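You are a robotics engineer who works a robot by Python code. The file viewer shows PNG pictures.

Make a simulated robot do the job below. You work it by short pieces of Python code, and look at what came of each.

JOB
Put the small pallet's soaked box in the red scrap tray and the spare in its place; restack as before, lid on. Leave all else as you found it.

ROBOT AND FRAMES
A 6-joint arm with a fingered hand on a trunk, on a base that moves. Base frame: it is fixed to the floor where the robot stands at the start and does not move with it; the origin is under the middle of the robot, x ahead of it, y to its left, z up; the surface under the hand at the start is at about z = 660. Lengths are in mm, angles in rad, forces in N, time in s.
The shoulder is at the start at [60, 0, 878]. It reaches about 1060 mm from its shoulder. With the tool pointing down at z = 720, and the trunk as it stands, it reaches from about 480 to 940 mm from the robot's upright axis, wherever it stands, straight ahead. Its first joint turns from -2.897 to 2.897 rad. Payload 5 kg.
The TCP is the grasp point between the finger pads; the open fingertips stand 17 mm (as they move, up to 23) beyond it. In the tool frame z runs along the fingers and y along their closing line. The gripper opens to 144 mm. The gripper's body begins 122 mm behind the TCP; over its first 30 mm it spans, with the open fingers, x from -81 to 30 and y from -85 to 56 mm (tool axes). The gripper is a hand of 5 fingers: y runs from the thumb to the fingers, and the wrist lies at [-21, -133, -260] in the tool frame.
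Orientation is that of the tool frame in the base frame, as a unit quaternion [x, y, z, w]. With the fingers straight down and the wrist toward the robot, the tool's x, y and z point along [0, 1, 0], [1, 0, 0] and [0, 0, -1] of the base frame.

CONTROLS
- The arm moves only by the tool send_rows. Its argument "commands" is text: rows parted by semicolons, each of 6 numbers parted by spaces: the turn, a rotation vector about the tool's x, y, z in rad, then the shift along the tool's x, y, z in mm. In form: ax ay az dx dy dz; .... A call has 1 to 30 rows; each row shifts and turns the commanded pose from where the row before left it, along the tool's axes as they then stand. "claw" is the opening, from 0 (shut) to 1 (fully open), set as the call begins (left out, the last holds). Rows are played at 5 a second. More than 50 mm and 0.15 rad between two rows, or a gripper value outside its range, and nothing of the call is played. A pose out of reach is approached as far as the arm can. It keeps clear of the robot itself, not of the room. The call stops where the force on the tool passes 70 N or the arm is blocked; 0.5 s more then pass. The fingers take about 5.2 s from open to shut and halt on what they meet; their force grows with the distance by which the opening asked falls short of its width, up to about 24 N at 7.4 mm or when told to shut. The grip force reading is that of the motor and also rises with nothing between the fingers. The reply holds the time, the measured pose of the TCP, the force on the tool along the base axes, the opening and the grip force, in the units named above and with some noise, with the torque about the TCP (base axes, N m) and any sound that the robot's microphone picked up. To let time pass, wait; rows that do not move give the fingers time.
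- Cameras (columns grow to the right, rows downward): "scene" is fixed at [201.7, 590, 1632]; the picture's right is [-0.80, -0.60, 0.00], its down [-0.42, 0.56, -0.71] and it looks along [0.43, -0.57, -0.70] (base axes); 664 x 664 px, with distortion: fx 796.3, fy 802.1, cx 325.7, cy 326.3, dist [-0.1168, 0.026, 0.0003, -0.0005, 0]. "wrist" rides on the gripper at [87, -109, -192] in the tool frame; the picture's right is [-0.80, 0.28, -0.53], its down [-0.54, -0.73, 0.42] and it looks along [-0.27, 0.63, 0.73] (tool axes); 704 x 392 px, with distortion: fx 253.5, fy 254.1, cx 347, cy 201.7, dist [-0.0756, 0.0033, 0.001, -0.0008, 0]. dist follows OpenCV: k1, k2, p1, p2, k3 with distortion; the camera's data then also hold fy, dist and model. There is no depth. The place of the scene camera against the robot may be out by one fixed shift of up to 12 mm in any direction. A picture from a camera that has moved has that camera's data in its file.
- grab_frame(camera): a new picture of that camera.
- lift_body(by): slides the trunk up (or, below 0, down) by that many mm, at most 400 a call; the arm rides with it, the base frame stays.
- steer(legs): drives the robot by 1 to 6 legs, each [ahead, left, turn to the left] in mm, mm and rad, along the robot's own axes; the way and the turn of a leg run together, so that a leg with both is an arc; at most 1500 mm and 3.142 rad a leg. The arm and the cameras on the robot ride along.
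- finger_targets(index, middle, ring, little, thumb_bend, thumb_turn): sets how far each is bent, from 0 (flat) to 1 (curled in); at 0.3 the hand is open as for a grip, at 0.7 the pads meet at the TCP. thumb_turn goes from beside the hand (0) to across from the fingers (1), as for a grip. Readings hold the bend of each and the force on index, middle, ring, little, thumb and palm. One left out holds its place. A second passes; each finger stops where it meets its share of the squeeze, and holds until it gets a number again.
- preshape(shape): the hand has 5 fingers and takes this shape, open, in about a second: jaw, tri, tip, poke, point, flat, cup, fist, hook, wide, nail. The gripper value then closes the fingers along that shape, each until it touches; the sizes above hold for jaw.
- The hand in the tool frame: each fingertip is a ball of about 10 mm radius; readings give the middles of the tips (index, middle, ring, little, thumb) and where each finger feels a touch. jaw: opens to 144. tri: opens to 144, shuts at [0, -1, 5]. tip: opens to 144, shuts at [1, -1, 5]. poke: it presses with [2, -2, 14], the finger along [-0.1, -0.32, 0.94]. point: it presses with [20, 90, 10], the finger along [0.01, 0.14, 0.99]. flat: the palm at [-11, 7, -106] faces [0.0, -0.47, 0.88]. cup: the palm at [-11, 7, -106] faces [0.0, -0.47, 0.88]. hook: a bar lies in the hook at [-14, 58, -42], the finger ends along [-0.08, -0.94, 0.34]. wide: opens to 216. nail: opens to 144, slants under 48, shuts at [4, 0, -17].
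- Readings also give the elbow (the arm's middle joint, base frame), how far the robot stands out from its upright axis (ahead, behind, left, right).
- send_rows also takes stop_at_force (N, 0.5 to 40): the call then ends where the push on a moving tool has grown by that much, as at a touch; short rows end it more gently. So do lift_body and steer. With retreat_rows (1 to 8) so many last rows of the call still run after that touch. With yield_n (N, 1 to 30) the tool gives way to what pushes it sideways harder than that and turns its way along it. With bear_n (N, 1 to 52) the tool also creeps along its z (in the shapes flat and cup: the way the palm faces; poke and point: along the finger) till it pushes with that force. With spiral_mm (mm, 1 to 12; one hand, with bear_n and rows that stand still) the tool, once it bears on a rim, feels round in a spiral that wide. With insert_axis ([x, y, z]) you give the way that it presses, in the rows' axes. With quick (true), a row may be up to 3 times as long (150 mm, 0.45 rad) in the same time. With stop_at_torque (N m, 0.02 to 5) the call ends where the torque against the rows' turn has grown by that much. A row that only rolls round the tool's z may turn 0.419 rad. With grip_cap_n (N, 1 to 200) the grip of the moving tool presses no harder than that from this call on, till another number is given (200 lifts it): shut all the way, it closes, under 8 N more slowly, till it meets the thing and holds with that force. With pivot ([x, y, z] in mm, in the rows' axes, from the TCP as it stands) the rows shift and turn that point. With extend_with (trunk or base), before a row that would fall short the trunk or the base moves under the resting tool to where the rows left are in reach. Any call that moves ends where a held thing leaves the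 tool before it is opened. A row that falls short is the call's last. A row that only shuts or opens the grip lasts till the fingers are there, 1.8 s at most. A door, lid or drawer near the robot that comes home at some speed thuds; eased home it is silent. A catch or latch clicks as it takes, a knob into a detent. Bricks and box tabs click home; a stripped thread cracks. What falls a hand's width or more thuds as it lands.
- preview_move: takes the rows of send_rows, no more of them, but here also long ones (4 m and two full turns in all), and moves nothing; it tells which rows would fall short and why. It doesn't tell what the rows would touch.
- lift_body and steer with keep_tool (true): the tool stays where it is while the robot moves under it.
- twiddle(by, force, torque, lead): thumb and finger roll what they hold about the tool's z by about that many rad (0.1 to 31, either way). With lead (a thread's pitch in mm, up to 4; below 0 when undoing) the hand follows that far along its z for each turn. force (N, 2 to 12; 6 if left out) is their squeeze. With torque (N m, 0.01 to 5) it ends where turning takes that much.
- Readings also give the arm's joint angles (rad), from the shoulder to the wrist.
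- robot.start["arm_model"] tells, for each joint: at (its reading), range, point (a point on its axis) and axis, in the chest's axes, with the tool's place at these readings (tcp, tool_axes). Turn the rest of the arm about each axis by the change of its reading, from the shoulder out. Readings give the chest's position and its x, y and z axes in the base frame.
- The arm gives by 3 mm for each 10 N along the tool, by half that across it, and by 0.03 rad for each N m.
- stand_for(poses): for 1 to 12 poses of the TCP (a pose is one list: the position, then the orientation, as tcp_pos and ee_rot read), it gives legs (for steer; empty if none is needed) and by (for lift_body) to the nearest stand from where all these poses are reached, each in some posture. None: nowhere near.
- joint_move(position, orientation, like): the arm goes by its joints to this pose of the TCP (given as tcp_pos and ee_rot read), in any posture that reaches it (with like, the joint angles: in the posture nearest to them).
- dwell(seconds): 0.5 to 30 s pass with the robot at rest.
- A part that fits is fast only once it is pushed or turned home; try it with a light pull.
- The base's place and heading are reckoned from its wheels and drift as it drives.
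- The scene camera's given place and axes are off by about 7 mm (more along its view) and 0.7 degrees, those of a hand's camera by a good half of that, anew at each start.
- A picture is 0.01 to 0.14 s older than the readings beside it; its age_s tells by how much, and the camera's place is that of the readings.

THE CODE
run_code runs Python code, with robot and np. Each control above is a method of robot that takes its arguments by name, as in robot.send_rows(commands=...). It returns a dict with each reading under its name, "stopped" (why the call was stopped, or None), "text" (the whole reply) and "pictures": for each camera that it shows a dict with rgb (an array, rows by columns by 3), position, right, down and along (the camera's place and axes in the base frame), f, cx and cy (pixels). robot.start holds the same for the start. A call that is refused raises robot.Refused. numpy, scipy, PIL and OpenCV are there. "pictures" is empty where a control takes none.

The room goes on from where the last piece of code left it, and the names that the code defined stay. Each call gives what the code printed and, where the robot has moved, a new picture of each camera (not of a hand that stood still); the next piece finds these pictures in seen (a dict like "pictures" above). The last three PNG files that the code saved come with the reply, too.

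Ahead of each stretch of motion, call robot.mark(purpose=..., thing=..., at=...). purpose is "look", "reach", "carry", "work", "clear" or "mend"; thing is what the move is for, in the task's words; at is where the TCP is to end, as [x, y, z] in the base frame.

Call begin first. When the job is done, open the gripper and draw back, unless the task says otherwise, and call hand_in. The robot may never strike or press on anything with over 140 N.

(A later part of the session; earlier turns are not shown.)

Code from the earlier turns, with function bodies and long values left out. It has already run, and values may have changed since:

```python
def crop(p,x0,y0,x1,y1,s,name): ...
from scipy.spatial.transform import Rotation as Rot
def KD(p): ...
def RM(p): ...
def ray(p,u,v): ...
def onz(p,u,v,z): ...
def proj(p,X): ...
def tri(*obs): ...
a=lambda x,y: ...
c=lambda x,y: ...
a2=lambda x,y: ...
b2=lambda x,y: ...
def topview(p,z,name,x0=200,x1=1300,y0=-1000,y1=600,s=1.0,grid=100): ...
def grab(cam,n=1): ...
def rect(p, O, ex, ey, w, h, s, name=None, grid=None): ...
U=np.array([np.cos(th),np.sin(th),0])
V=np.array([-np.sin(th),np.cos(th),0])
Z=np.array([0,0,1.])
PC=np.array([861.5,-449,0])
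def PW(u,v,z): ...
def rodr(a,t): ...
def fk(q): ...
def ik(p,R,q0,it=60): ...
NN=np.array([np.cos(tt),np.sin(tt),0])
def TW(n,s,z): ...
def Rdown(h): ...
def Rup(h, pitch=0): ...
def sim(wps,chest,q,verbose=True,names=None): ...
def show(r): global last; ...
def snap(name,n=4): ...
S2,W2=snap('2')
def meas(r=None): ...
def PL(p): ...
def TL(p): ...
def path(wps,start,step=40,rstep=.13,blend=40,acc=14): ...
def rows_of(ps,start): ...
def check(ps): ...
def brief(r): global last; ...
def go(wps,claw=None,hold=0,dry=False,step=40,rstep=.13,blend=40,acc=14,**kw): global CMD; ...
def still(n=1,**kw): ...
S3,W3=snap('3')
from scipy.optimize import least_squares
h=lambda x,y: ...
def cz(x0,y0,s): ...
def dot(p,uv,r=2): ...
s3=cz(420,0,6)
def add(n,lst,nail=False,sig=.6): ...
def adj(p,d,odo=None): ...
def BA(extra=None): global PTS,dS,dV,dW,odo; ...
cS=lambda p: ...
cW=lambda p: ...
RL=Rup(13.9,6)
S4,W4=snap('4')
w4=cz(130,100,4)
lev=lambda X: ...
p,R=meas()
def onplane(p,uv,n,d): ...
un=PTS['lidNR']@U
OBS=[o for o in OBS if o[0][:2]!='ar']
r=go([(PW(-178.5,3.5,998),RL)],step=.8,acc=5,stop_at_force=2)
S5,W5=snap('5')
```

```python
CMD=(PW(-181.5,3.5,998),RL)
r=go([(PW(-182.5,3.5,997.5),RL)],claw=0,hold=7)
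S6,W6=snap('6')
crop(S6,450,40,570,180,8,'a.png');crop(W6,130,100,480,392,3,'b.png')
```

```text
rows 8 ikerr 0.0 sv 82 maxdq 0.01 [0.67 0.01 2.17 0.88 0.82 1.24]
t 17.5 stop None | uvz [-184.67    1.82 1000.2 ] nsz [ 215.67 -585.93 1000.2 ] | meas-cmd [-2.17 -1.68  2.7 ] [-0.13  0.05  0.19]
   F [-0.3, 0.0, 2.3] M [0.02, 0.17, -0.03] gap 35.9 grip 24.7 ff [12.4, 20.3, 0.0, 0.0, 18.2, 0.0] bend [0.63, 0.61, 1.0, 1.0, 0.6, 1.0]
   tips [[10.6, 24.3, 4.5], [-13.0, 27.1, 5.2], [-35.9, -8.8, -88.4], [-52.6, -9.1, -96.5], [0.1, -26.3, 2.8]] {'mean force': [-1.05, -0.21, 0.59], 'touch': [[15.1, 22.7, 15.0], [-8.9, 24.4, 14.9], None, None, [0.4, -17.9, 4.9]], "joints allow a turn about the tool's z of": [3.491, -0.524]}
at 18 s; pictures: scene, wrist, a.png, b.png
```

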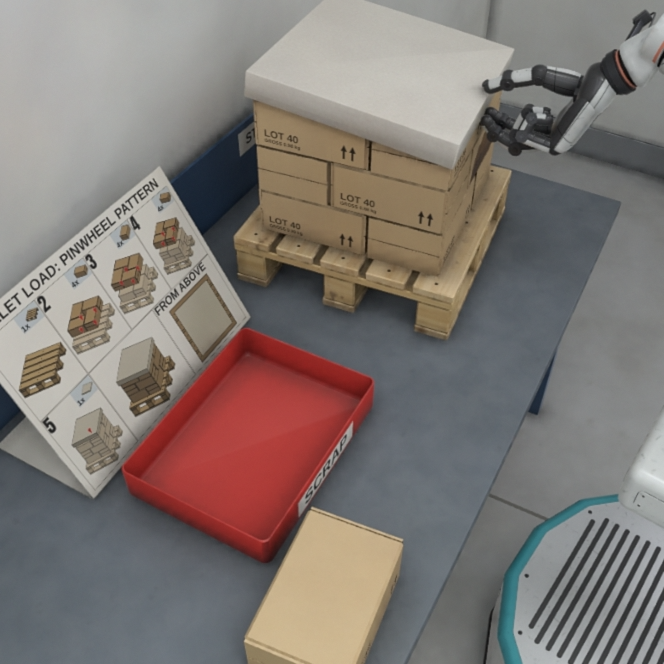

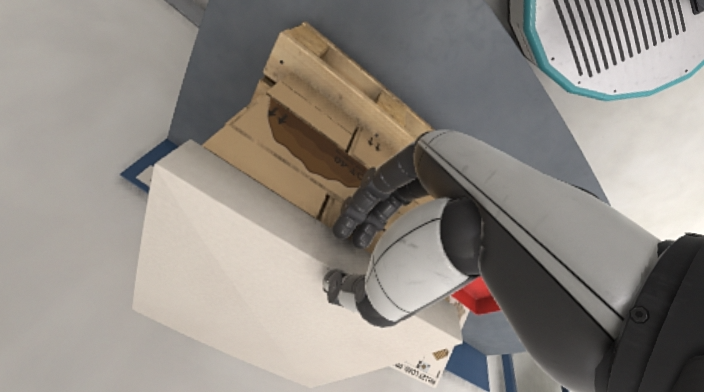

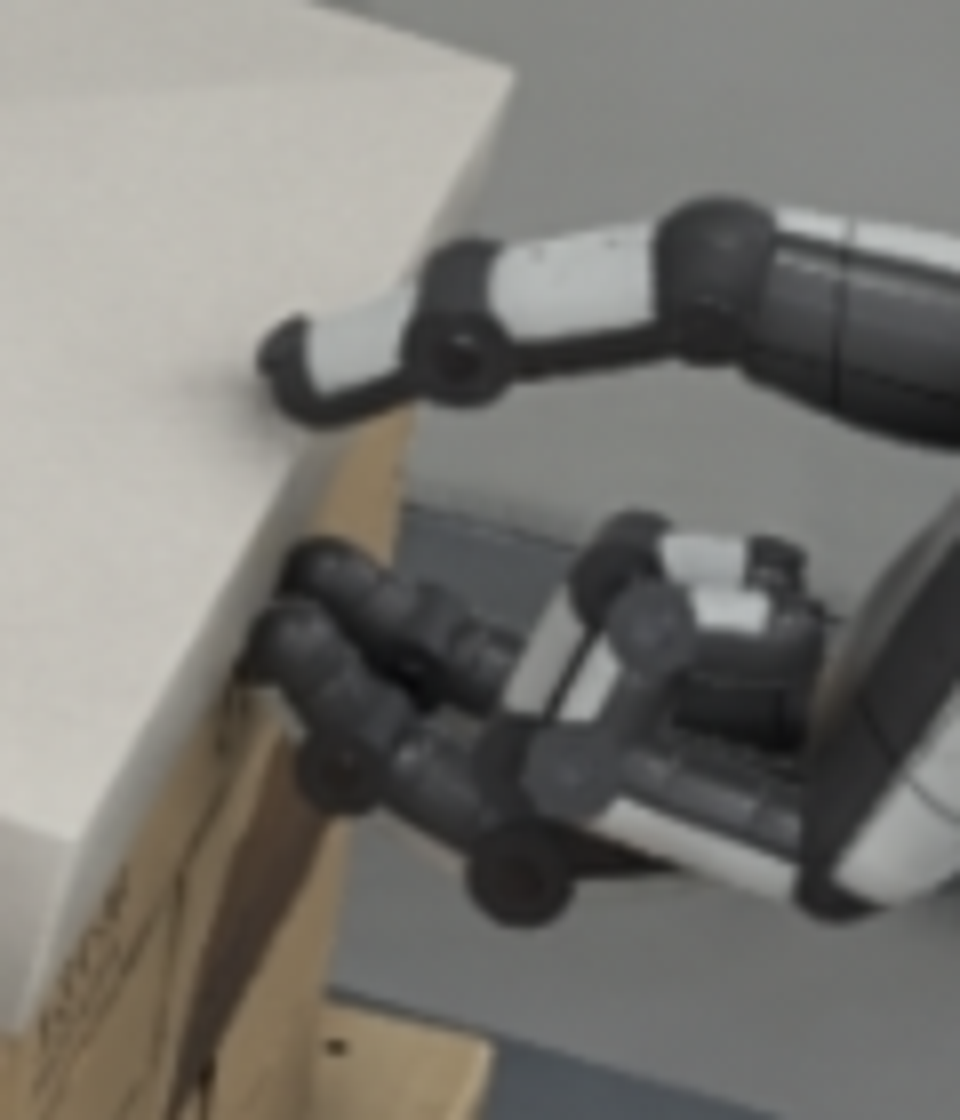

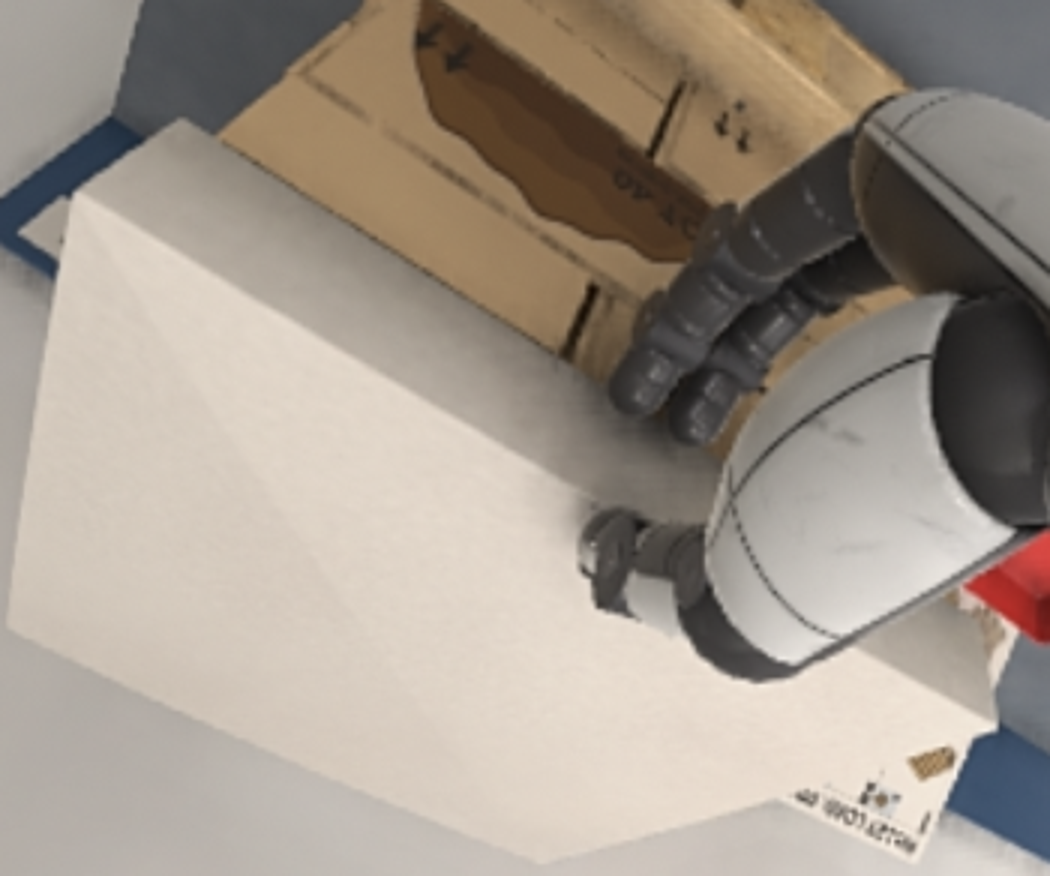

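```python
LW=340.;LH=43.3
LC={'NL':(-1,1,0),'NR':(-1,-1,0),'FR':(1,-1,0),'FL':(1,1,0),'NLb':(-1,1,-1),'NRb':(-1,-1,-1),'FLb':(1,1,-1),'FRb':(1,-1,-1)}
LC={k:np.array(v)*[LW/2,LW/2,LH] for k,v in LC.items()}
RP=np.c_[U,V,Z]
def pose6(x): return PW(*x[:3]),RP@Rot.from_euler('ZYX',x[3:6],degrees=True).as_matrix()
def fitpts(obs,x0):
    def f(x):
        p,R=pose6(x);return np.concatenate([proj(cam,p+R@LC[n])[0]-uv for cam,n,uv in obs])
    s=least_squares(f,x0);print('res',s.fun);return s.x
from scipy.ndimage import map_coordinates,gaussian_filter
def edgefit(items,x0,free,model,rng=(3,2,1.5),name=None,minq=2.5,prior=None):
    # items: (cam,keyA,keyB,t0,t1); model(x)->dict of points
    x=np.array(x0,float);ims={id(it[0]):gaussian_filter(it[0]['rgb'].astype(float),(.6,.6,0)) for it in items}
    for rg in rng:
        M=model(x);D=[]
        for cam,A,B,t0,t1 in items:
            ts=np.linspace(t0,t1,14)[:,None];uv=proj(cam,M[A]+(M[B]-M[A])*ts);d=proj(cam,M[A]+(M[B]-M[A])*(ts+.01))-uv
            nn=np.c_[-d[:,1],d[:,0]];nn/=np.linalg.norm(nn,axis=1)[:,None];o=np.arange(-rg-.25,rg+.3,.125);im=ims[id(cam)];keep=[];tg=[]
            for i in range(len(ts)):
                q=uv[i]+o[:,None]*nn[i]
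                if q.min()<1 or q[:,0].max()>im.shape[1]-2 or q[:,1].max()>im.shape[0]-2: continue
                td=np.array([nn[i][1],-nn[i][0]])
                pr=np.mean([[map_coordinates(im[...,k],(q+j*td).T[::-1],order=1) for k in range(3)] for j in(-1.3,-.6,0,.6,1.3)],0)
                g=np.linalg.norm(pr[:,4:]-pr[:,:-4],axis=0)*2;j=g.argmax()
                if g[j]>minq and 0<j<len(g)-1:
                    w=np.clip(g-.75*g[j],0,None)*(abs(np.arange(len(g))-j)<8);keep.append(i);tg.append(uv[i]+nn[i]*(w@o[2:-2])/w.sum())
            if keep:D.append((cam,A,B,ts[keep],nn[keep],np.array(tg)))
        def f(y,sep=False):
            xx=x.copy();xx[free]=y;M=model(xx)
            r=[((proj(cam,M[A]+(M[B]-M[A])*ts)-tg)*nn).sum(1) for cam,A,B,ts,nn,tg in D]
            if sep:return r
            return np.concatenate(r+[(y-np.array(x0,float)[free])*.02]+([prior(xx)] if prior else []))
        s=least_squares(f,x[free],loss='soft_l1',f_scale=.3);x[free]=s.x
    print('edges',[(A+'-'+B,len(r),round(float(np.median(r)),2)) for (cam,A,B,*_),r in zip(D,f(s.x,1))])
    return x
def lidmodel(x):
    p,R=pose6(x);return {k:p+R@v for k,v in LC.items()}
w3=cz(130,100,3);s8=cz(450,40,8)
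cw,cs=cW(W6),cS(S6)
xl=fitpts([(cw,'NR',w3(72,193)),(cw,'FR',w3(7,622)),(cw,'FL',w3(540,863)),(cw,'NL',w3(998,728)),(cw,'NRb',w3(185,117)),(cs,'NR',s8(516,70)),(cs,'NL',s8(70,842)),(cs,'FL',(245,73))],[-8,4,1040,0,-8,0]);print(xl)
def lidedges(cs,cw,far=True):
    it=[]
    if cs: it+=[(cs,'NL','NR',.03,.25),(cs,'NL','FL',.05,.95),(cs,'FL','FR',.05,.95),(cs,'FR','NR',.05,.95),(cs,'NLb','FLb',.05,.95)]
    if cw: it+=[(cw,'NR','FR',.05,.95),(cw,'FR','FL',.05,.95),(cw,'FL','NL',.05,.95),(cw,'NR','NL',.03,.38),(cw,'NRb','NLb',.03,.38),(cw,'NR','NRb',.15,.85)]
    return it
xl=edgefit(lidedges(cs,cw),xl,list(range(6)),lidmodel);print(xl)
def lidrep(xl):
    pl,Rl=pose6(xl);p,R=meas()
    for i in(0,1,4): print(i,'tip in lid',Rl.T@(p+R@last['fingertips'][i]-pl)+[LW/2,0,0],'touch',None if not last.get('touch') or last['touch'][i] is None else Rl.T@(p+R@last['touch'][i]-pl)+[LW/2,0,0])
    return R.T@(pl-p),R.T@Rl
GL=lidrep(xl)
print({k:PL(v) for k,v in lidmodel(xl).items()})
xl0=edgefit(lidedges(cS(S4),cW(W4))+lidedges(None,cW(W3)),[-8.5,3.8,1019.3,0,0,0],list(range(6)),lidmodel);print('lid at start',xl0)
```

```text
res [ 1.06 -0.    0.19  0.59  0.55 -1.6  -0.11 -0.   -0.71  0.18 -0.11 -0.21  0.03 -0.65  0.92 -1.14]
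[ -10.25    3.44 1039.61   -0.18   -7.22   -0.14]
edges [('NL-NR', 14, 0.01), ('NL-FL', 14, 0.65), ('FL-FR', 12, 0.92), ('FR-NR', 11, 0.0), ('NLb-FLb', 14, 0.09), ('NR-FR', 14, -0.22), ('FR-FL', 14, 0.06), ('FL-NL', 12, -0.46), ('NR-NL', 14, -0.15), ('NRb-NLb', 13, 0.79), ('NR-NRb', 14, 0.06)]
[ -11.41    3.53 1040.4     0.05   -7.84   -0.21]
0 tip in lid [ -8.58 -12.06 -40.88] touch [  2.01 -16.53 -41.86]
1 tip in lid [ -8.64  11.54 -43.72] touch [  1.44   7.47 -43.44]
4 tip in lid [ 1.92 -1.64  8.67] touch [ 1.93 -1.92  0.01]
{'NL': array([-179.87,  173.39, 1016.59]), 'NR': array([-179.77, -166.61, 1017.82]), 'FR': array([ 157.05, -166.34, 1064.21]), 'FL': array([ 156.95,  173.66, 1062.98]), 'NLb': array([-173.96,  173.24,  973.69]), 'NRb': array([-173.86, -166.76,  974.93]), 'FLb': array([ 162.86,  173.51, 1020.08]), 'FRb': array([ 162.96, -166.49, 1021.32])}
edges [('NL-NR', 14, -0.07), ('NL-FL', 14, 0.61), ('FL-FR', 14, 0.42), ('FR-NR', 14, 0.37), ('NLb-FLb', 14, 0.04), ('NR-FR', 14, -0.28), ('FR-FL', 14, 0.19), ('FL-NL', 12, -0.13), ('NR-NL', 14, 0.65), ('NRb-NLb', 14, -0.47), ('NR-NRb', 14, 0.23), ('NR-FR', 14, 0.15), ('FR-FL', 14, 0.16), ('FL-NL', 12, -0.47), ('NR-NL', 14, 0.16), ('NRb-NLb', 14, -0.49), ('NR-NRb', 14, -0.13)]
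lid at start [  -8.6     3.85 1019.18    0.28   -0.3    -0.04]
at 18 s; pictures: none, as the robot has not moved
```

```python
def tool_for(x,G):
    pl,Rl=pose6(x);R=Rl@G[1].T;return pl-R@G[0],R
robot.mark(purpose='carry',thing='lid',at=PW(-575,-230,682).round().tolist())
t1=tool_for([-9,4,1047,0,-2,0],GL);print(PL(t1[0]))
r=go([t1],step=6,rstep=.03,acc=3,hold=2)
S7,W7=snap('7')
def lidnow(S,W,G):
    p,R=meas();pl=p+R@G[0];x=np.r_[PL(pl),Rot.from_matrix(RP.T@R@G[1]).as_euler('ZYX',degrees=True)];print('pred',x)
    x=edgefit(lidedges(S and cS(S),W and cW(W)),x,list(range(6)),lidmodel,rng=(8,4,2,1.5));print('fit ',x);return x
xl=lidnow(S7,W7,GL);GL7=lidrep(xl)
crop(S7,450,20,570,160,8,'a.png');crop(W7,130,100,480,392,3,'b.png')
```

```text
[-185.46    2.49 1024.64]
rows 9 ikerr 0.1 sv 83 maxdq 0.06 [ 0.64 -0.03  2.07  0.58  0.9   1.51]
t 19.5 stop None | uvz [-186.59    1.57 1025.4 ] nsz [ 213.79 -586.36 1025.4 ] | meas-cmd [-1.13 -0.92  0.76] [-0.08  0.2  -0.21]
   F [0.0, 0.1, -0.4] M [-0.03, 0.19, -0.01] gap 31.0 grip 23.7 ff [18.2, 22.1, 0.0, 0.0, 18.0, 0.1] bend [0.62, 0.61, 1.0, 1.0, 0.62, 1.0]
   tips [[11.5, 24.9, 5.0], [-13.0, 26.3, 6.2], [-35.1, -5.6, -92.9], [-51.9, -7.5, -100.1], [0.4, -24.5, 4.0]] {'mean force': [0.1, -0.01, -0.98], 'touch': [[14.9, 24.0, 15.8], [-8.6, 24.9, 16.4], None, None, [0.0, -17.0, 5.9]], "joints allow a turn about the tool's z of": [3.316, -0.698]}
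pred [ -10.04    2.44 1047.09   -0.21   -1.78   -0.02]
edges [('NL-NR', 14, -0.11), ('NL-FL', 14, 0.7), ('FL-FR', 12, 0.25), ('FR-NR', 10, 0.05), ('NLb-FLb', 14, 0.04), ('NR-FR', 14, -0.26), ('FR-FL', 14, 0.08), ('FL-NL', 12, -0.68), ('NR-NL', 14, 0.27), ('NRb-NLb', 13, -0.4), ('NR-NRb', 14, 0.02)]
fit  [ -10.1     4.63 1047.55    0.52   -2.16   -2.35]
0 tip in lid [ -8.64 -11.24 -41.34] touch [  2.02 -14.67 -43.28]
1 tip in lid [ -7.58  13.3  -41.95] touch [  2.61   8.85 -43.31]
4 tip in lid [ 2.7  -2.29  7.2 ] touch [ 2.7  -1.57 -0.51]
at 20 s; pictures: scene, wrist, a.png, b.png
```

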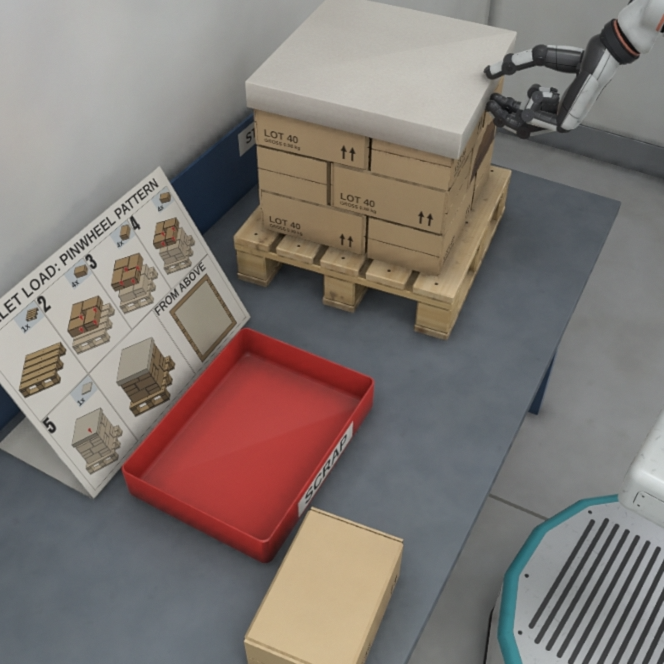

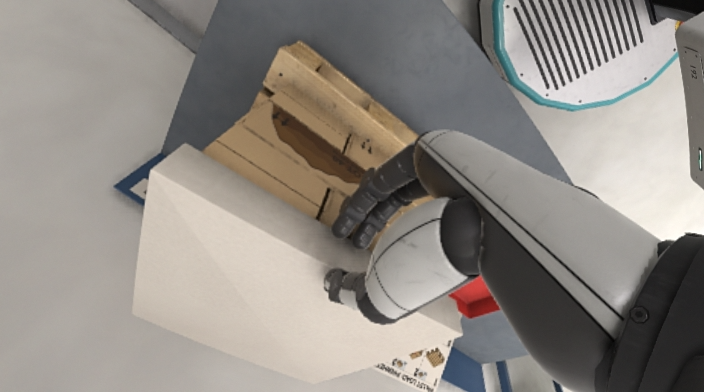

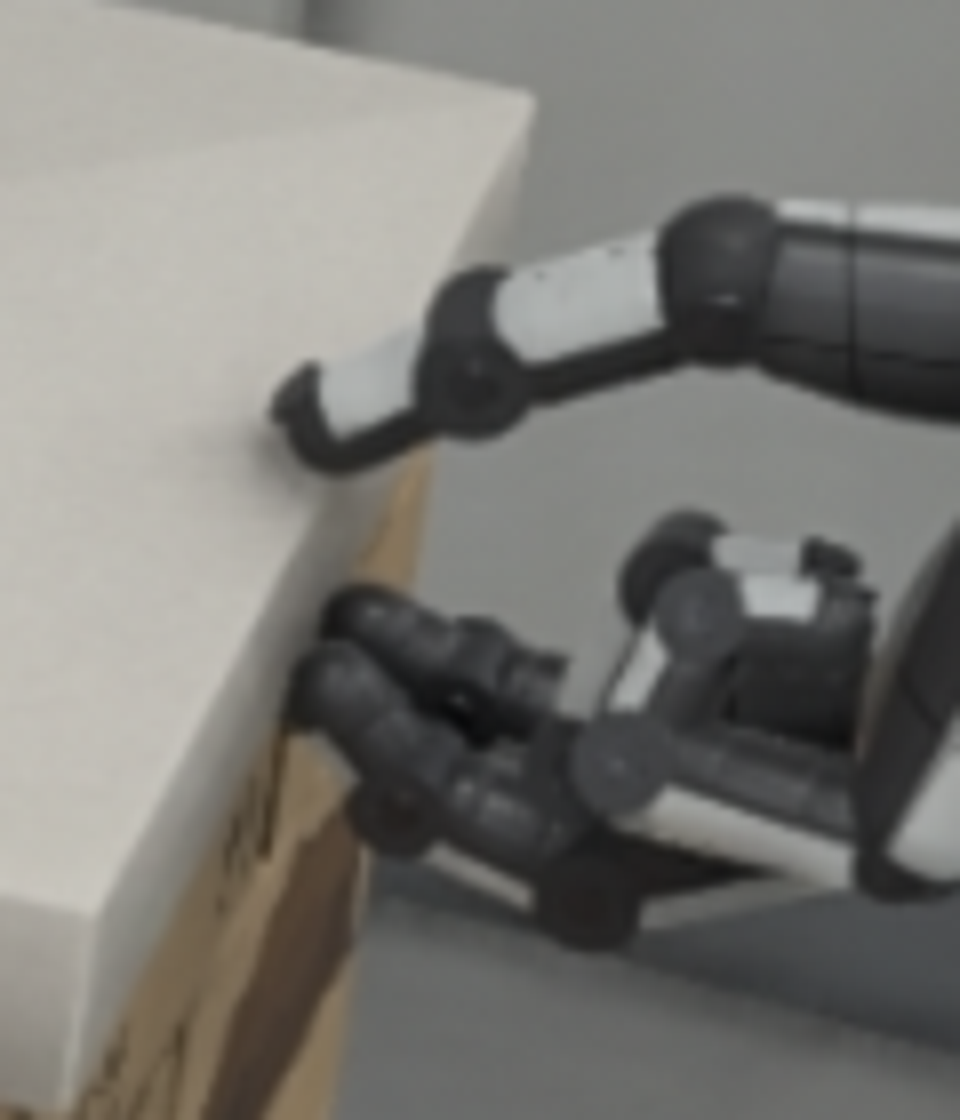

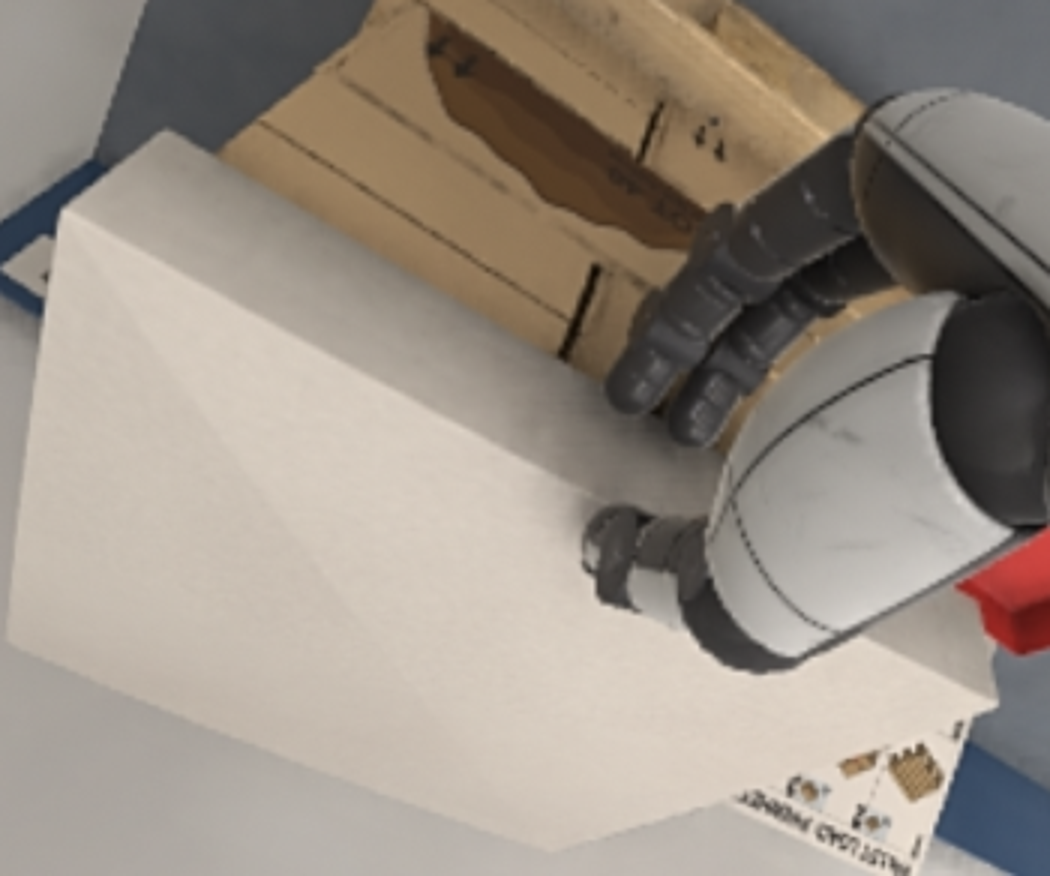

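```python
r=go([tool_for([-9,4,1066,0,-1.5,0],GL7),tool_for([-14,3,1085,0,-1,0],GL7)],step=10,rstep=.03,acc=4,hold=2)
S8,W8=snap('8')
xl=lidnow(S8,W8,GL7);GL8=lidrep(xl)
cs=cS(S2)
for n,uv,z in [('tab corner',s3(1208,1212),662),('edge',(556,352),662),('edge',(490,495),662),('edge',(410,660),662),('pal NL',a(932,1195),761.5),('pal NR',a(1166,682),761.5),('pal FL',a(57,950),761.5),('foot',a(912,1357),662),('foot',a(72,1118),662)]:
    P=onz(cs,*uv,z);print(n,PL(P),TL(P))
for n,uv,z in [('pal NL',h(318,321),761.5),('pal NR',h(729,471),761.5),('foot NL',h(321,376),662),('foot NR',h(686,499),662),('edge',h(415,620),662),('edge',h(0,465),662),('corner',h(767,714),662)]:
    P=onz(cW(W2),*uv,z);print('W',n,PL(P),TL(P))
topview(cS(S2),662,'a.png',x0=300,x1=900,y0=-950,y1=350,s=1.1,grid=50)
```

```text
rows 9 ikerr 0.2 sv 94 maxdq 0.04 [ 0.65 -0.06  1.99  0.44  1.05  1.63]
t 21.6 stop None | uvz [-192.38    1.05 1067.6 ] nsz [ 208.07 -587.43 1067.6 ] | meas-cmd [-1.46 -1.12  1.2 ] [-0.05  0.27  0.23]
   F [-0.2, -0.5, -2.3] M [0.0, 0.17, 0.07] gap 31.6 grip 23.7 ff [19.4, 20.5, 0.0, 0.0, 19.0, 0.1] bend [0.62, 0.61, 1.0, 1.0, 0.61, 1.0]
   tips [[11.5, 24.9, 5.0], [-12.8, 26.3, 6.6], [-35.1, -5.6, -92.9], [-51.9, -7.5, -100.1], [0.4, -24.5, 4.0]] {'mean force': [0.03, 0.08, -1.2], 'touch': [[16.1, 24.6, 15.0], [-8.9, 24.8, 15.9], None, None, [0.2, -16.4, 5.6]], "joints allow a turn about the tool's z of": [3.142, -0.873]}
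pred [ -15.38    2.6  1085.34    0.23   -0.72    0.02]
edges [('NL-NR', 14, 0.02), ('NL-FL', 14, 0.6), ('FL-FR', 9, 0.75), ('FR-NR', 4, 0.53), ('NLb-FLb', 14, 0.29), ('NR-FR', 14, -0.16), ('FR-FL', 14, 0.13), ('FL-NL', 11, -0.89), ('NR-NL', 14, 0.2), ('NRb-NLb', 14, -0.06), ('NR-NRb', 14, 0.06)]
fit  [ -15.33   -0.71 1082.28   -0.39   -0.3     0.77]
0 tip in lid [ -8.25 -10.39 -39.46] touch [  1.54 -14.91 -41.7 ]
1 tip in lid [ -7.06  13.96 -40.49] touch [  2.33  10.09 -41.38]
4 tip in lid [ 2.63 -0.68  9.04] touch [ 2.24 -0.24  0.8 ]
tab corner [-426.5  -330.34  662.  ] [   6.79 -939.73  662.  ]
edge [-386.11  155.94  662.  ] [   0.39 -451.82  662.  ]
edge [-357.09  473.28  662.  ] [  -1.14 -133.15  662.  ]
edge [-331.15  743.8   662.  ] [ -1.25 138.6  662.  ]
pal NL [-208.39  207.38  761.5 ] [ 172.36 -383.59  761.5 ]
pal NR [-207.54 -192.74  761.5 ] [ 211.55 -781.77  761.5 ]
pal FL [187.33 207.17 761.5 ] [ 566.28 -345.87  761.5 ]
foot [-208.42  198.85  662.  ] [ 173.14 -392.07  662.  ]
foot [190.03 204.37 662.  ] [ 569.23 -348.39  662.  ]
W pal NL [-205.45  202.26  761.5 ] [ 175.78 -388.4   761.5 ]
W pal NR [-203.1  -196.42  761.5 ] [ 216.33 -785.01  761.5 ]
W foot NL [-203.42  204.02  662.  ] [ 177.63 -386.45  662.  ]
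W foot NR [-203.78 -201.86  662.  ] [ 216.18 -790.5   662.  ]
W edge [-391.66   49.28  662.  ] [   5.09 -558.52  662.  ]
W edge [-360.56  375.89  662.  ] [   4.74 -230.43  662.  ]
W corner [-425.69 -335.4   662.  ] [   8.08 -944.69  662.  ]
at 22 s; pictures: scene, wrist, a.png
```

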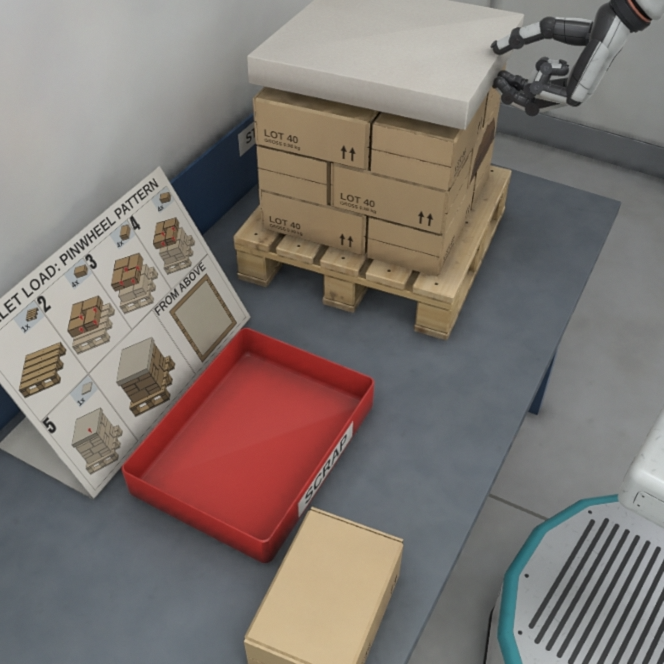

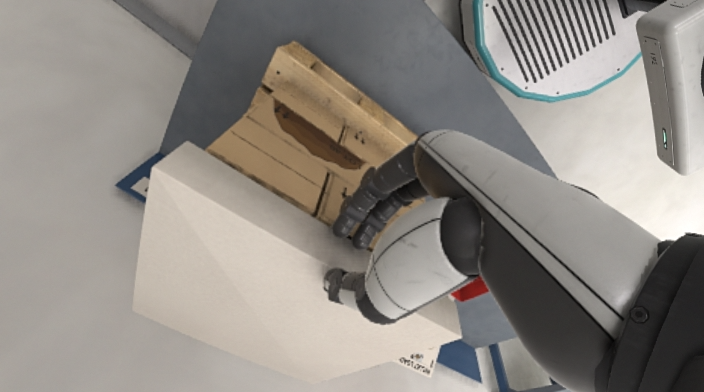

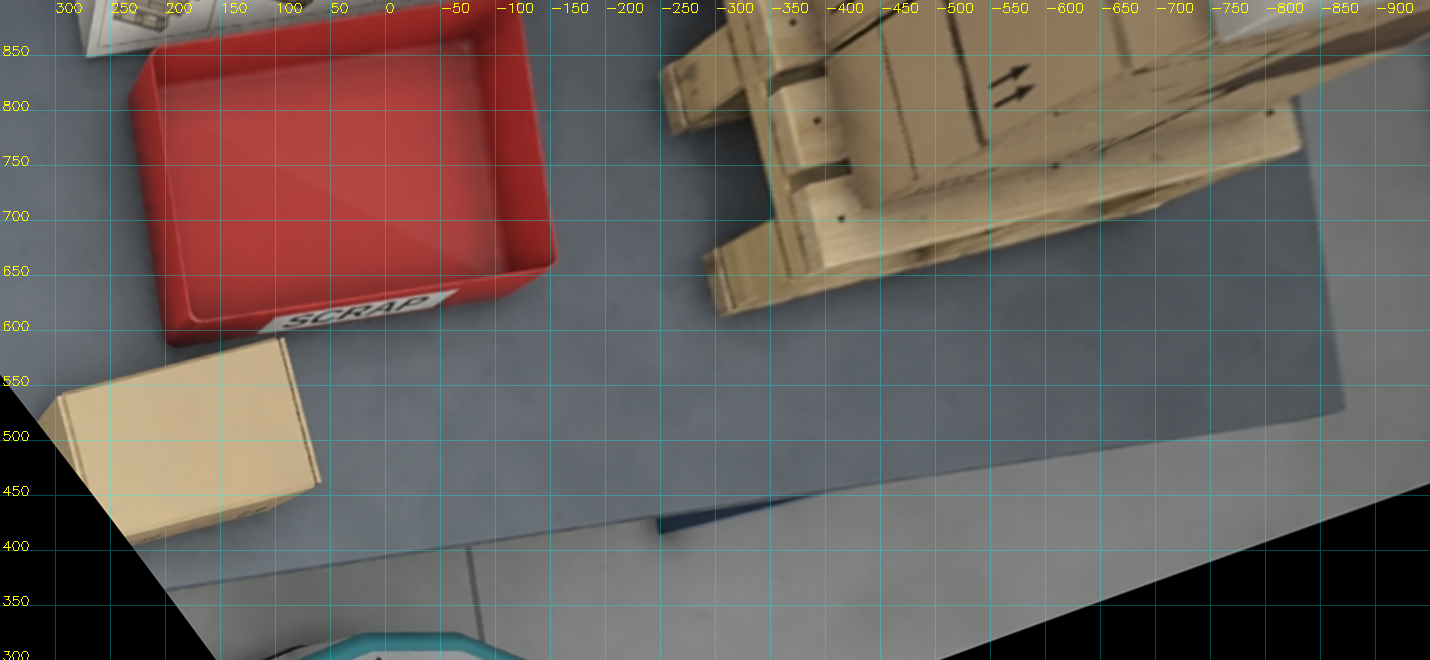

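```python
robot.mark(purpose='carry',thing='lid',at=tool_for([-383,-140,704,0,0,0],GL8)[0].round().tolist())
wp=[tool_for([-400,-140,1088,0,-1,0],GL8),tool_for([-398,-140,730,0,-1,0],GL8)]
go(wp,step=32,acc=6,blend=70,dry=True)
r=go(wp,step=32,acc=6,blend=70)
S9,W9=snap('9')
xl=lidnow(None,W9,GL8);GL9=lidrep(xl)
crop(S9,440,120,664,380,5,'a.png');crop(W9,0,0,704,392,2,'b.png');crop(S9,220,0,540,300,4,'c.png')
```

```text
rows 29 ikerr 0.2 sv 107 maxdq 0.09 [1.59 0.71 1.96 0.58 1.09 0.32]
every row is in reach
fingertips at the last pose, as now bent (base frame): [[337.0, -735.0, 689.0], [332.0, -710.0, 689.0], [241.0, -712.0, 743.0], [230.0, -697.0, 747.0], [345.0, -722.0, 738.0]]
rows 29 ikerr 0.2 sv 107 maxdq 0.09 [1.59 0.71 1.96 0.58 1.09 0.32]
t 28.3 stop None | uvz [-577.65 -141.68  715.5 ] nsz [-161.75 -766.43  715.5 ] | meas-cmd [-2.78 -2.05  2.35] [ 0.06  0.27 -0.03]
   F [0.8, -0.6, -1.0] M [-0.04, 0.18, 0.04] gap 31.9 grip 23.4 ff [18.1, 20.6, 0.1, 0.0, 18.3, 0.0] bend [0.62, 0.61, 1.0, 1.0, 0.61, 1.0]
   tips [[11.5, 24.9, 5.0], [-12.9, 25.6, 5.7], [-35.1, -5.6, -92.9], [-51.9, -7.5, -100.1], [0.3, -26.1, 4.4]] {'touch': [[16.0, 23.7, 15.2], [-10.1, 23.3, 15.6], None, None, [1.1, -18.1, 5.1]], "joints allow a turn about the tool's z of": [1.745, -2.269]}
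pred [-400.71 -142.19  731.58   -0.04   -0.75    0.12]
edges [('NR-FR', 14, -0.17), ('FR-FL', 14, 0.06), ('FL-NL', 14, -0.08), ('NR-NL', 14, 0.25), ('NRb-NLb', 14, -0.2), ('NR-NRb', 14, -0.06)]
fit  [-401.29 -140.8   733.3    -0.13   -0.36    1.11]
0 tip in lid [ -7.38 -12.79 -42.19] touch [  2.83 -17.25 -43.46]
1 tip in lid [ -6.94  11.62 -42.74] touch [  3.23   8.85 -42.85]
4 tip in lid [ 3.91 -2.16  7.67] touch [ 2.73 -2.86 -0.28]
at 28 s; pictures: scene, wrist, a.png, b.png, c.png
```

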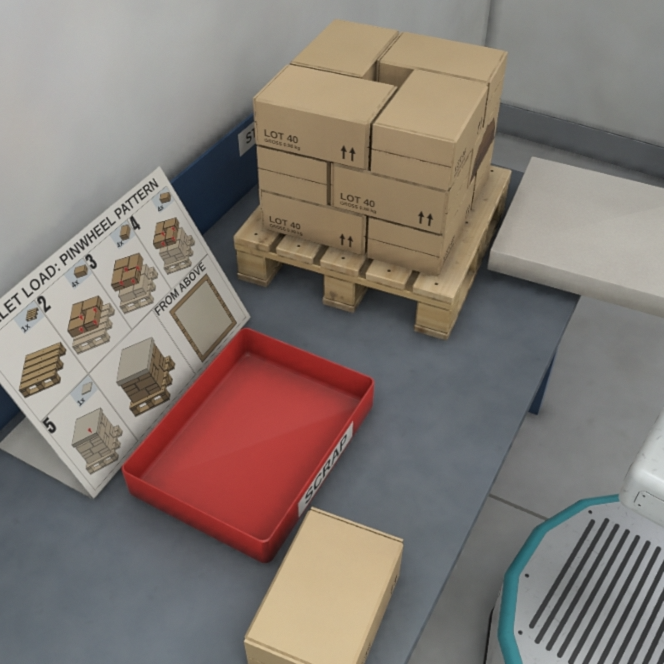

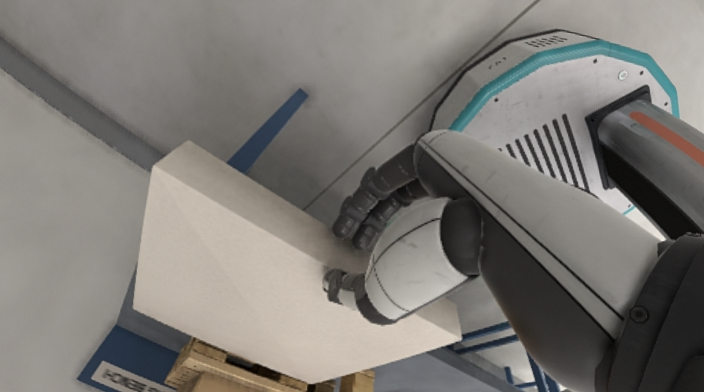

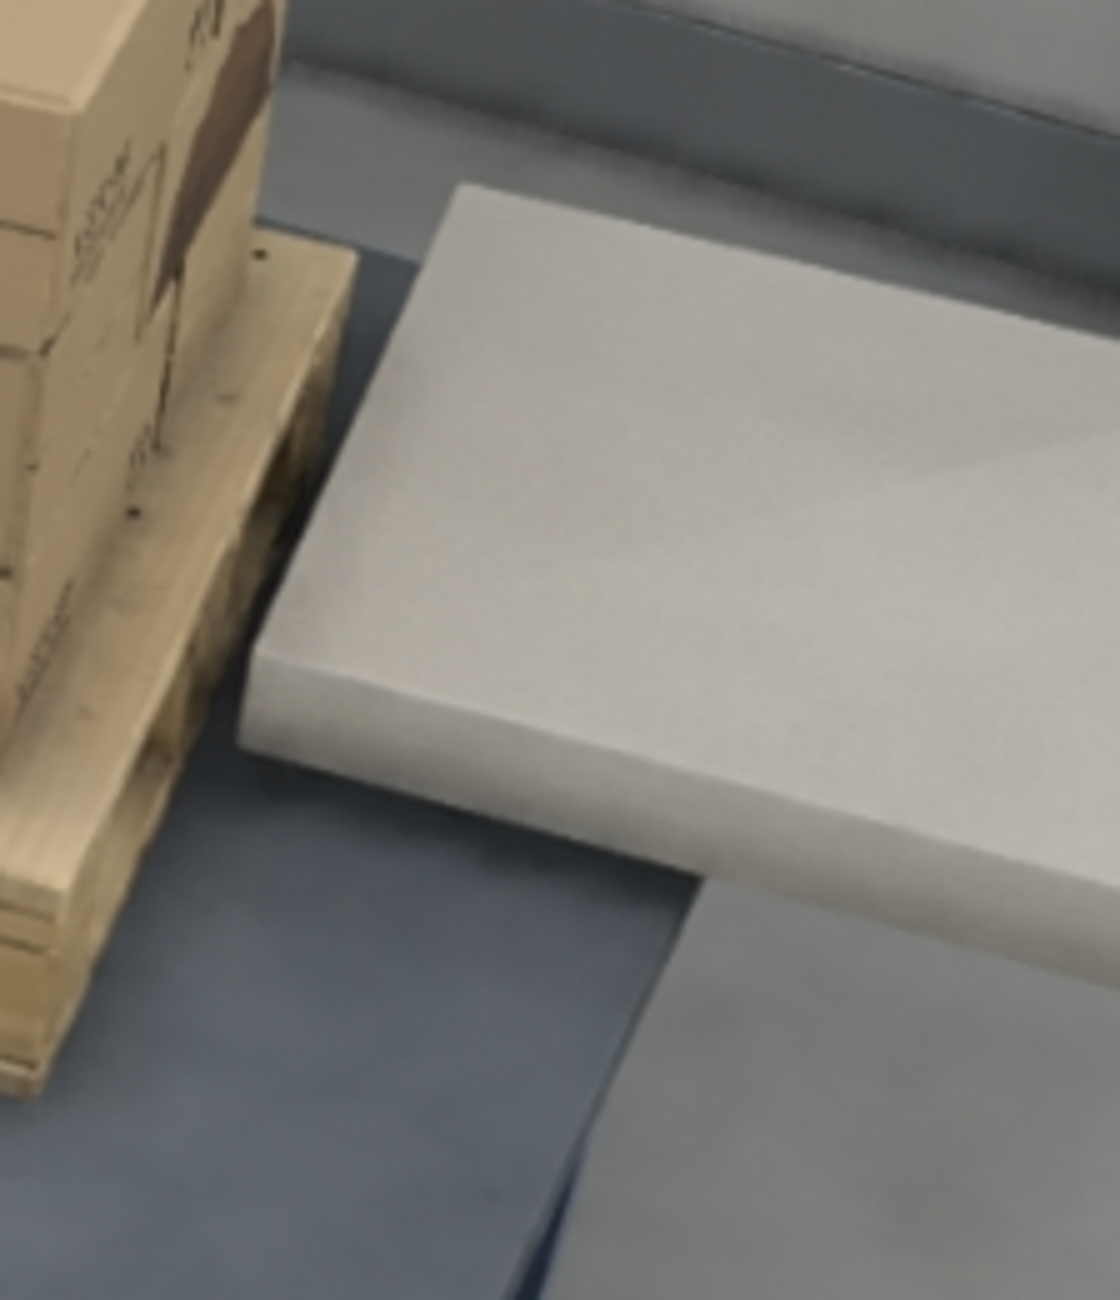

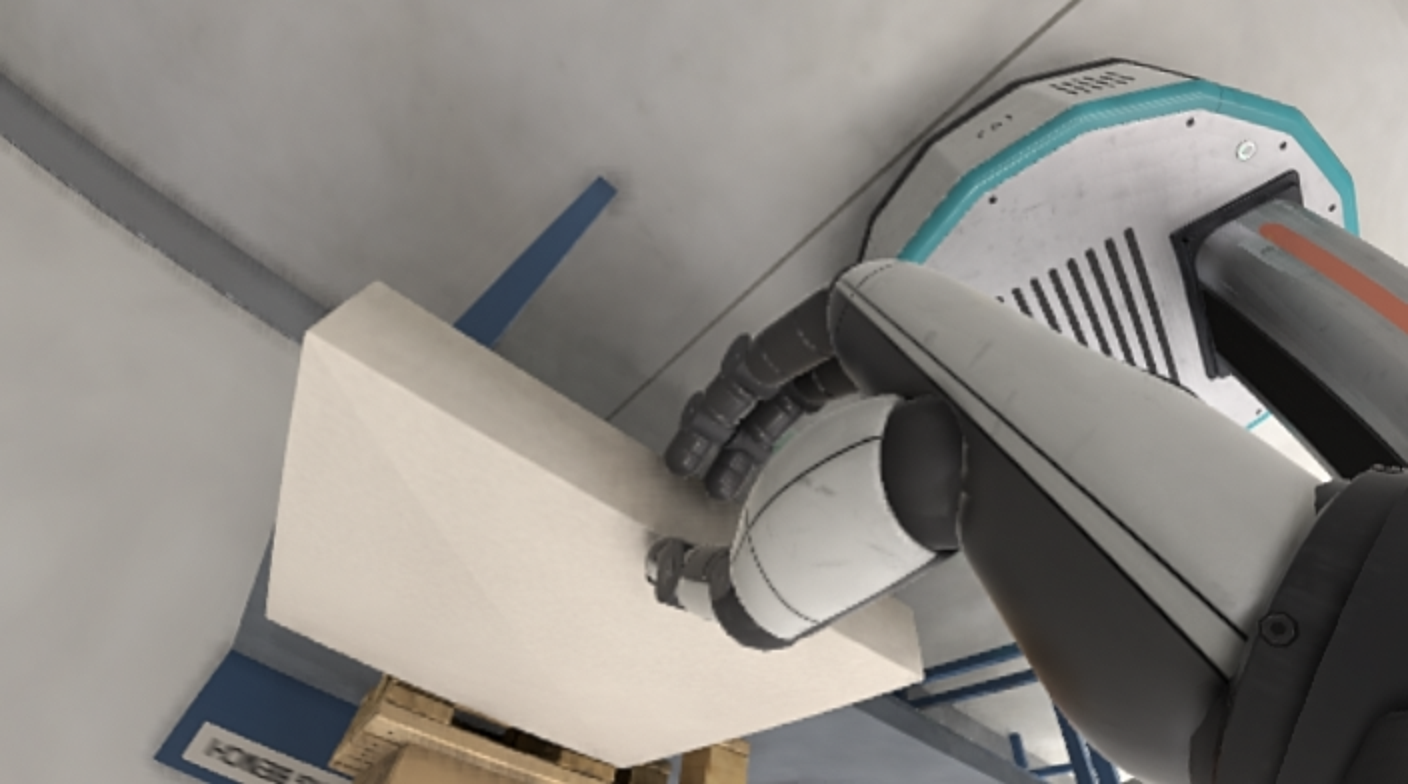

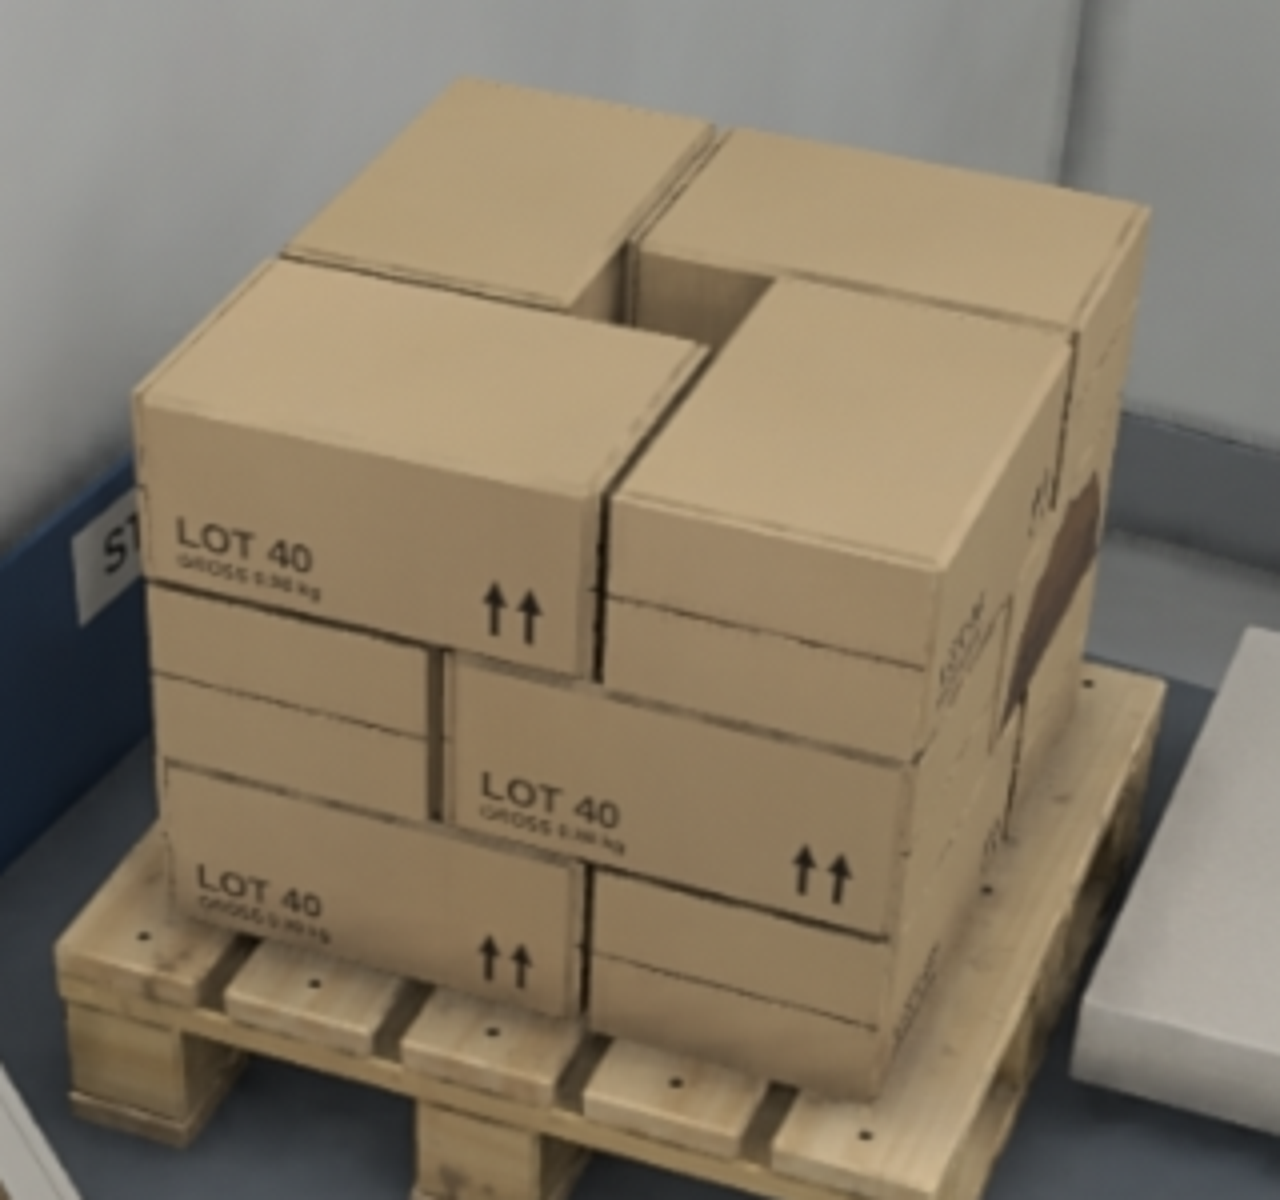

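```python
s5=cz(440,120,5);cs=cS(S9)
M=lidmodel(xl)
for k,uv in [('FR',s5(460,183)),('FL',s5(254,648)),('FLb',s5(238,744))]:
    print(k,PL(M[k]),PL(onz(cs,*uv,M[k][2])),proj(cs,M[k])[0]-uv)
x2=edgefit([(cs,'FL','FR',.05,.95),(cs,'FR','NR',.05,.65),(cs,'FLb','NLb',.05,.7),(cs,'FL','FLb',.2,.8)]+lidedges(None,cW(W9)),xl,list(range(6)),lidmodel,rng=(5,3,2));print(x2)
cw=cW(W9)
print('table edge (wrist)',[ (PL(P),TL(P)) for P in [onplane(cw,h(858,703),NN,387+2),onplane(cw,h(1003,783),NN,387+2)]])
print('pallet foot NR',PL(onplane(cw,h(387,677),U,PC@U-206)),'foot NL',PL(onplane(cw,h(750,742),U,PC@U-206)))
print('table right back corner',TL(onz(cw,*h(232,651),662)))
```

```text
FR [-231.66 -311.15  731.08] [-227.96 -309.06  731.08] [ 1.97 -0.09]
FL [-230.94   28.79  737.65] [-227.82   31.32  737.65] [ 2.07 -0.38]
FLb [-230.66   29.62  694.35] [-228.35   32.15  694.35] [ 1.6 -0.5]
edges [('FL-FR', 14, 0.23), ('FR-NR', 14, 0.45), ('FLb-NLb', 14, -0.62), ('FL-FLb', 14, -0.22), ('NR-FR', 14, 0.14), ('FR-FL', 14, 0.06), ('FL-NL', 9, -1.73), ('NR-NL', 14, -0.12), ('NRb-NLb', 14, 0.54), ('NR-NRb', 14, 0.11)]
[-397.48 -142.24  730.85    0.01   -0.82    0.99]
table edge (wrist) [(array([-380.36,  198.89,  655.34]), array([   2.  , -408.52,  655.34])), (array([-351.07,  503.02,  661.23]), array([   2.  , -102.98,  661.23]))]
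pallet foot NR [-206.   -202.92  729.2 ] foot NL [-206.    203.9   661.24]
table right back corner [ 707.52 -940.03  662.  ]
at 28 s; pictures: none, as the robot has not moved
```

```python
def nudge(x_now,x_new):
    # move the commanded pose so a held thing goes from x_now to x_new
    p0,R0=pose6(x_now);p1,R1=pose6(x_new);dR=R1@R0.T
    return p1+dR@(CMD[0]-p0),dR@CMD[1]
xn=[-398,-140,732,0,-.6,1.0]
r=go([nudge(xn,[-383,-142,715,0,0,0]),nudge(xn,[-383,-142,705,0,0,0])],step=5,acc=2.5,rstep=.02,blend=5,hold=3)
S10,W10=snap('10')
xl=lidnow(None,W10,GL9);GL10=lidrep(xl)
crop(S10,440,120,664,380,5,'a.png');crop(W10,0,0,704,392,2,'b.png')
```

```text
rows 11 ikerr 0.1 sv 109 maxdq 0.02 [1.56 0.76 1.96 0.66 1.02 0.29]
t 30.7 stop None | uvz [-561.55 -141.55  690.1 ] nsz [-145.73 -764.75  690.1 ] | meas-cmd [-1.49  0.38  2.1 ] [0.17 0.21 0.14]
   F [0.0, -1.5, -0.5] M [-0.03, 0.16, -0.01] gap 31.9 grip 24.0 ff [17.9, 20.7, 0.1, 0.1, 18.4, 0.0] bend [0.62, 0.61, 1.0, 1.0, 0.61, 1.0]
   tips [[11.5, 24.9, 5.0], [-12.9, 25.6, 5.7], [-35.1, -5.6, -92.9], [-51.9, -7.5, -100.1], [0.3, -26.1, 4.4]] {'mean force': [0.04, -0.13, -1.42], 'touch': [[15.3, 24.0, 14.5], [-9.9, 24.1, 15.6], None, None, [-0.7, -18.5, 6.1]], "joints allow a turn about the tool's z of": [1.92, -2.269]}
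pred [-385.04 -139.85  706.3     0.05    0.16    0.2 ]
edges [('NR-FR', 14, -0.21), ('FR-FL', 14, 0.08), ('FL-NL', 14, -0.07), ('NR-NL', 14, 0.22), ('NRb-NLb', 14, -0.18), ('NR-NRb', 14, -0.08)]
fit  [-383.43 -141.47  705.02   -0.01    0.14    0.09]
0 tip in lid [ -9.   -11.29 -40.89] touch [  0.46 -15.03 -42.29]
1 tip in lid [ -8.59  13.12 -41.39] touch [  1.4   10.17 -42.29]
4 tip in lid [ 2.3  -0.74  8.99] touch [2.17 0.37 1.22]
at 31 s; pictures: scene, wrist, a.png, b.png
```

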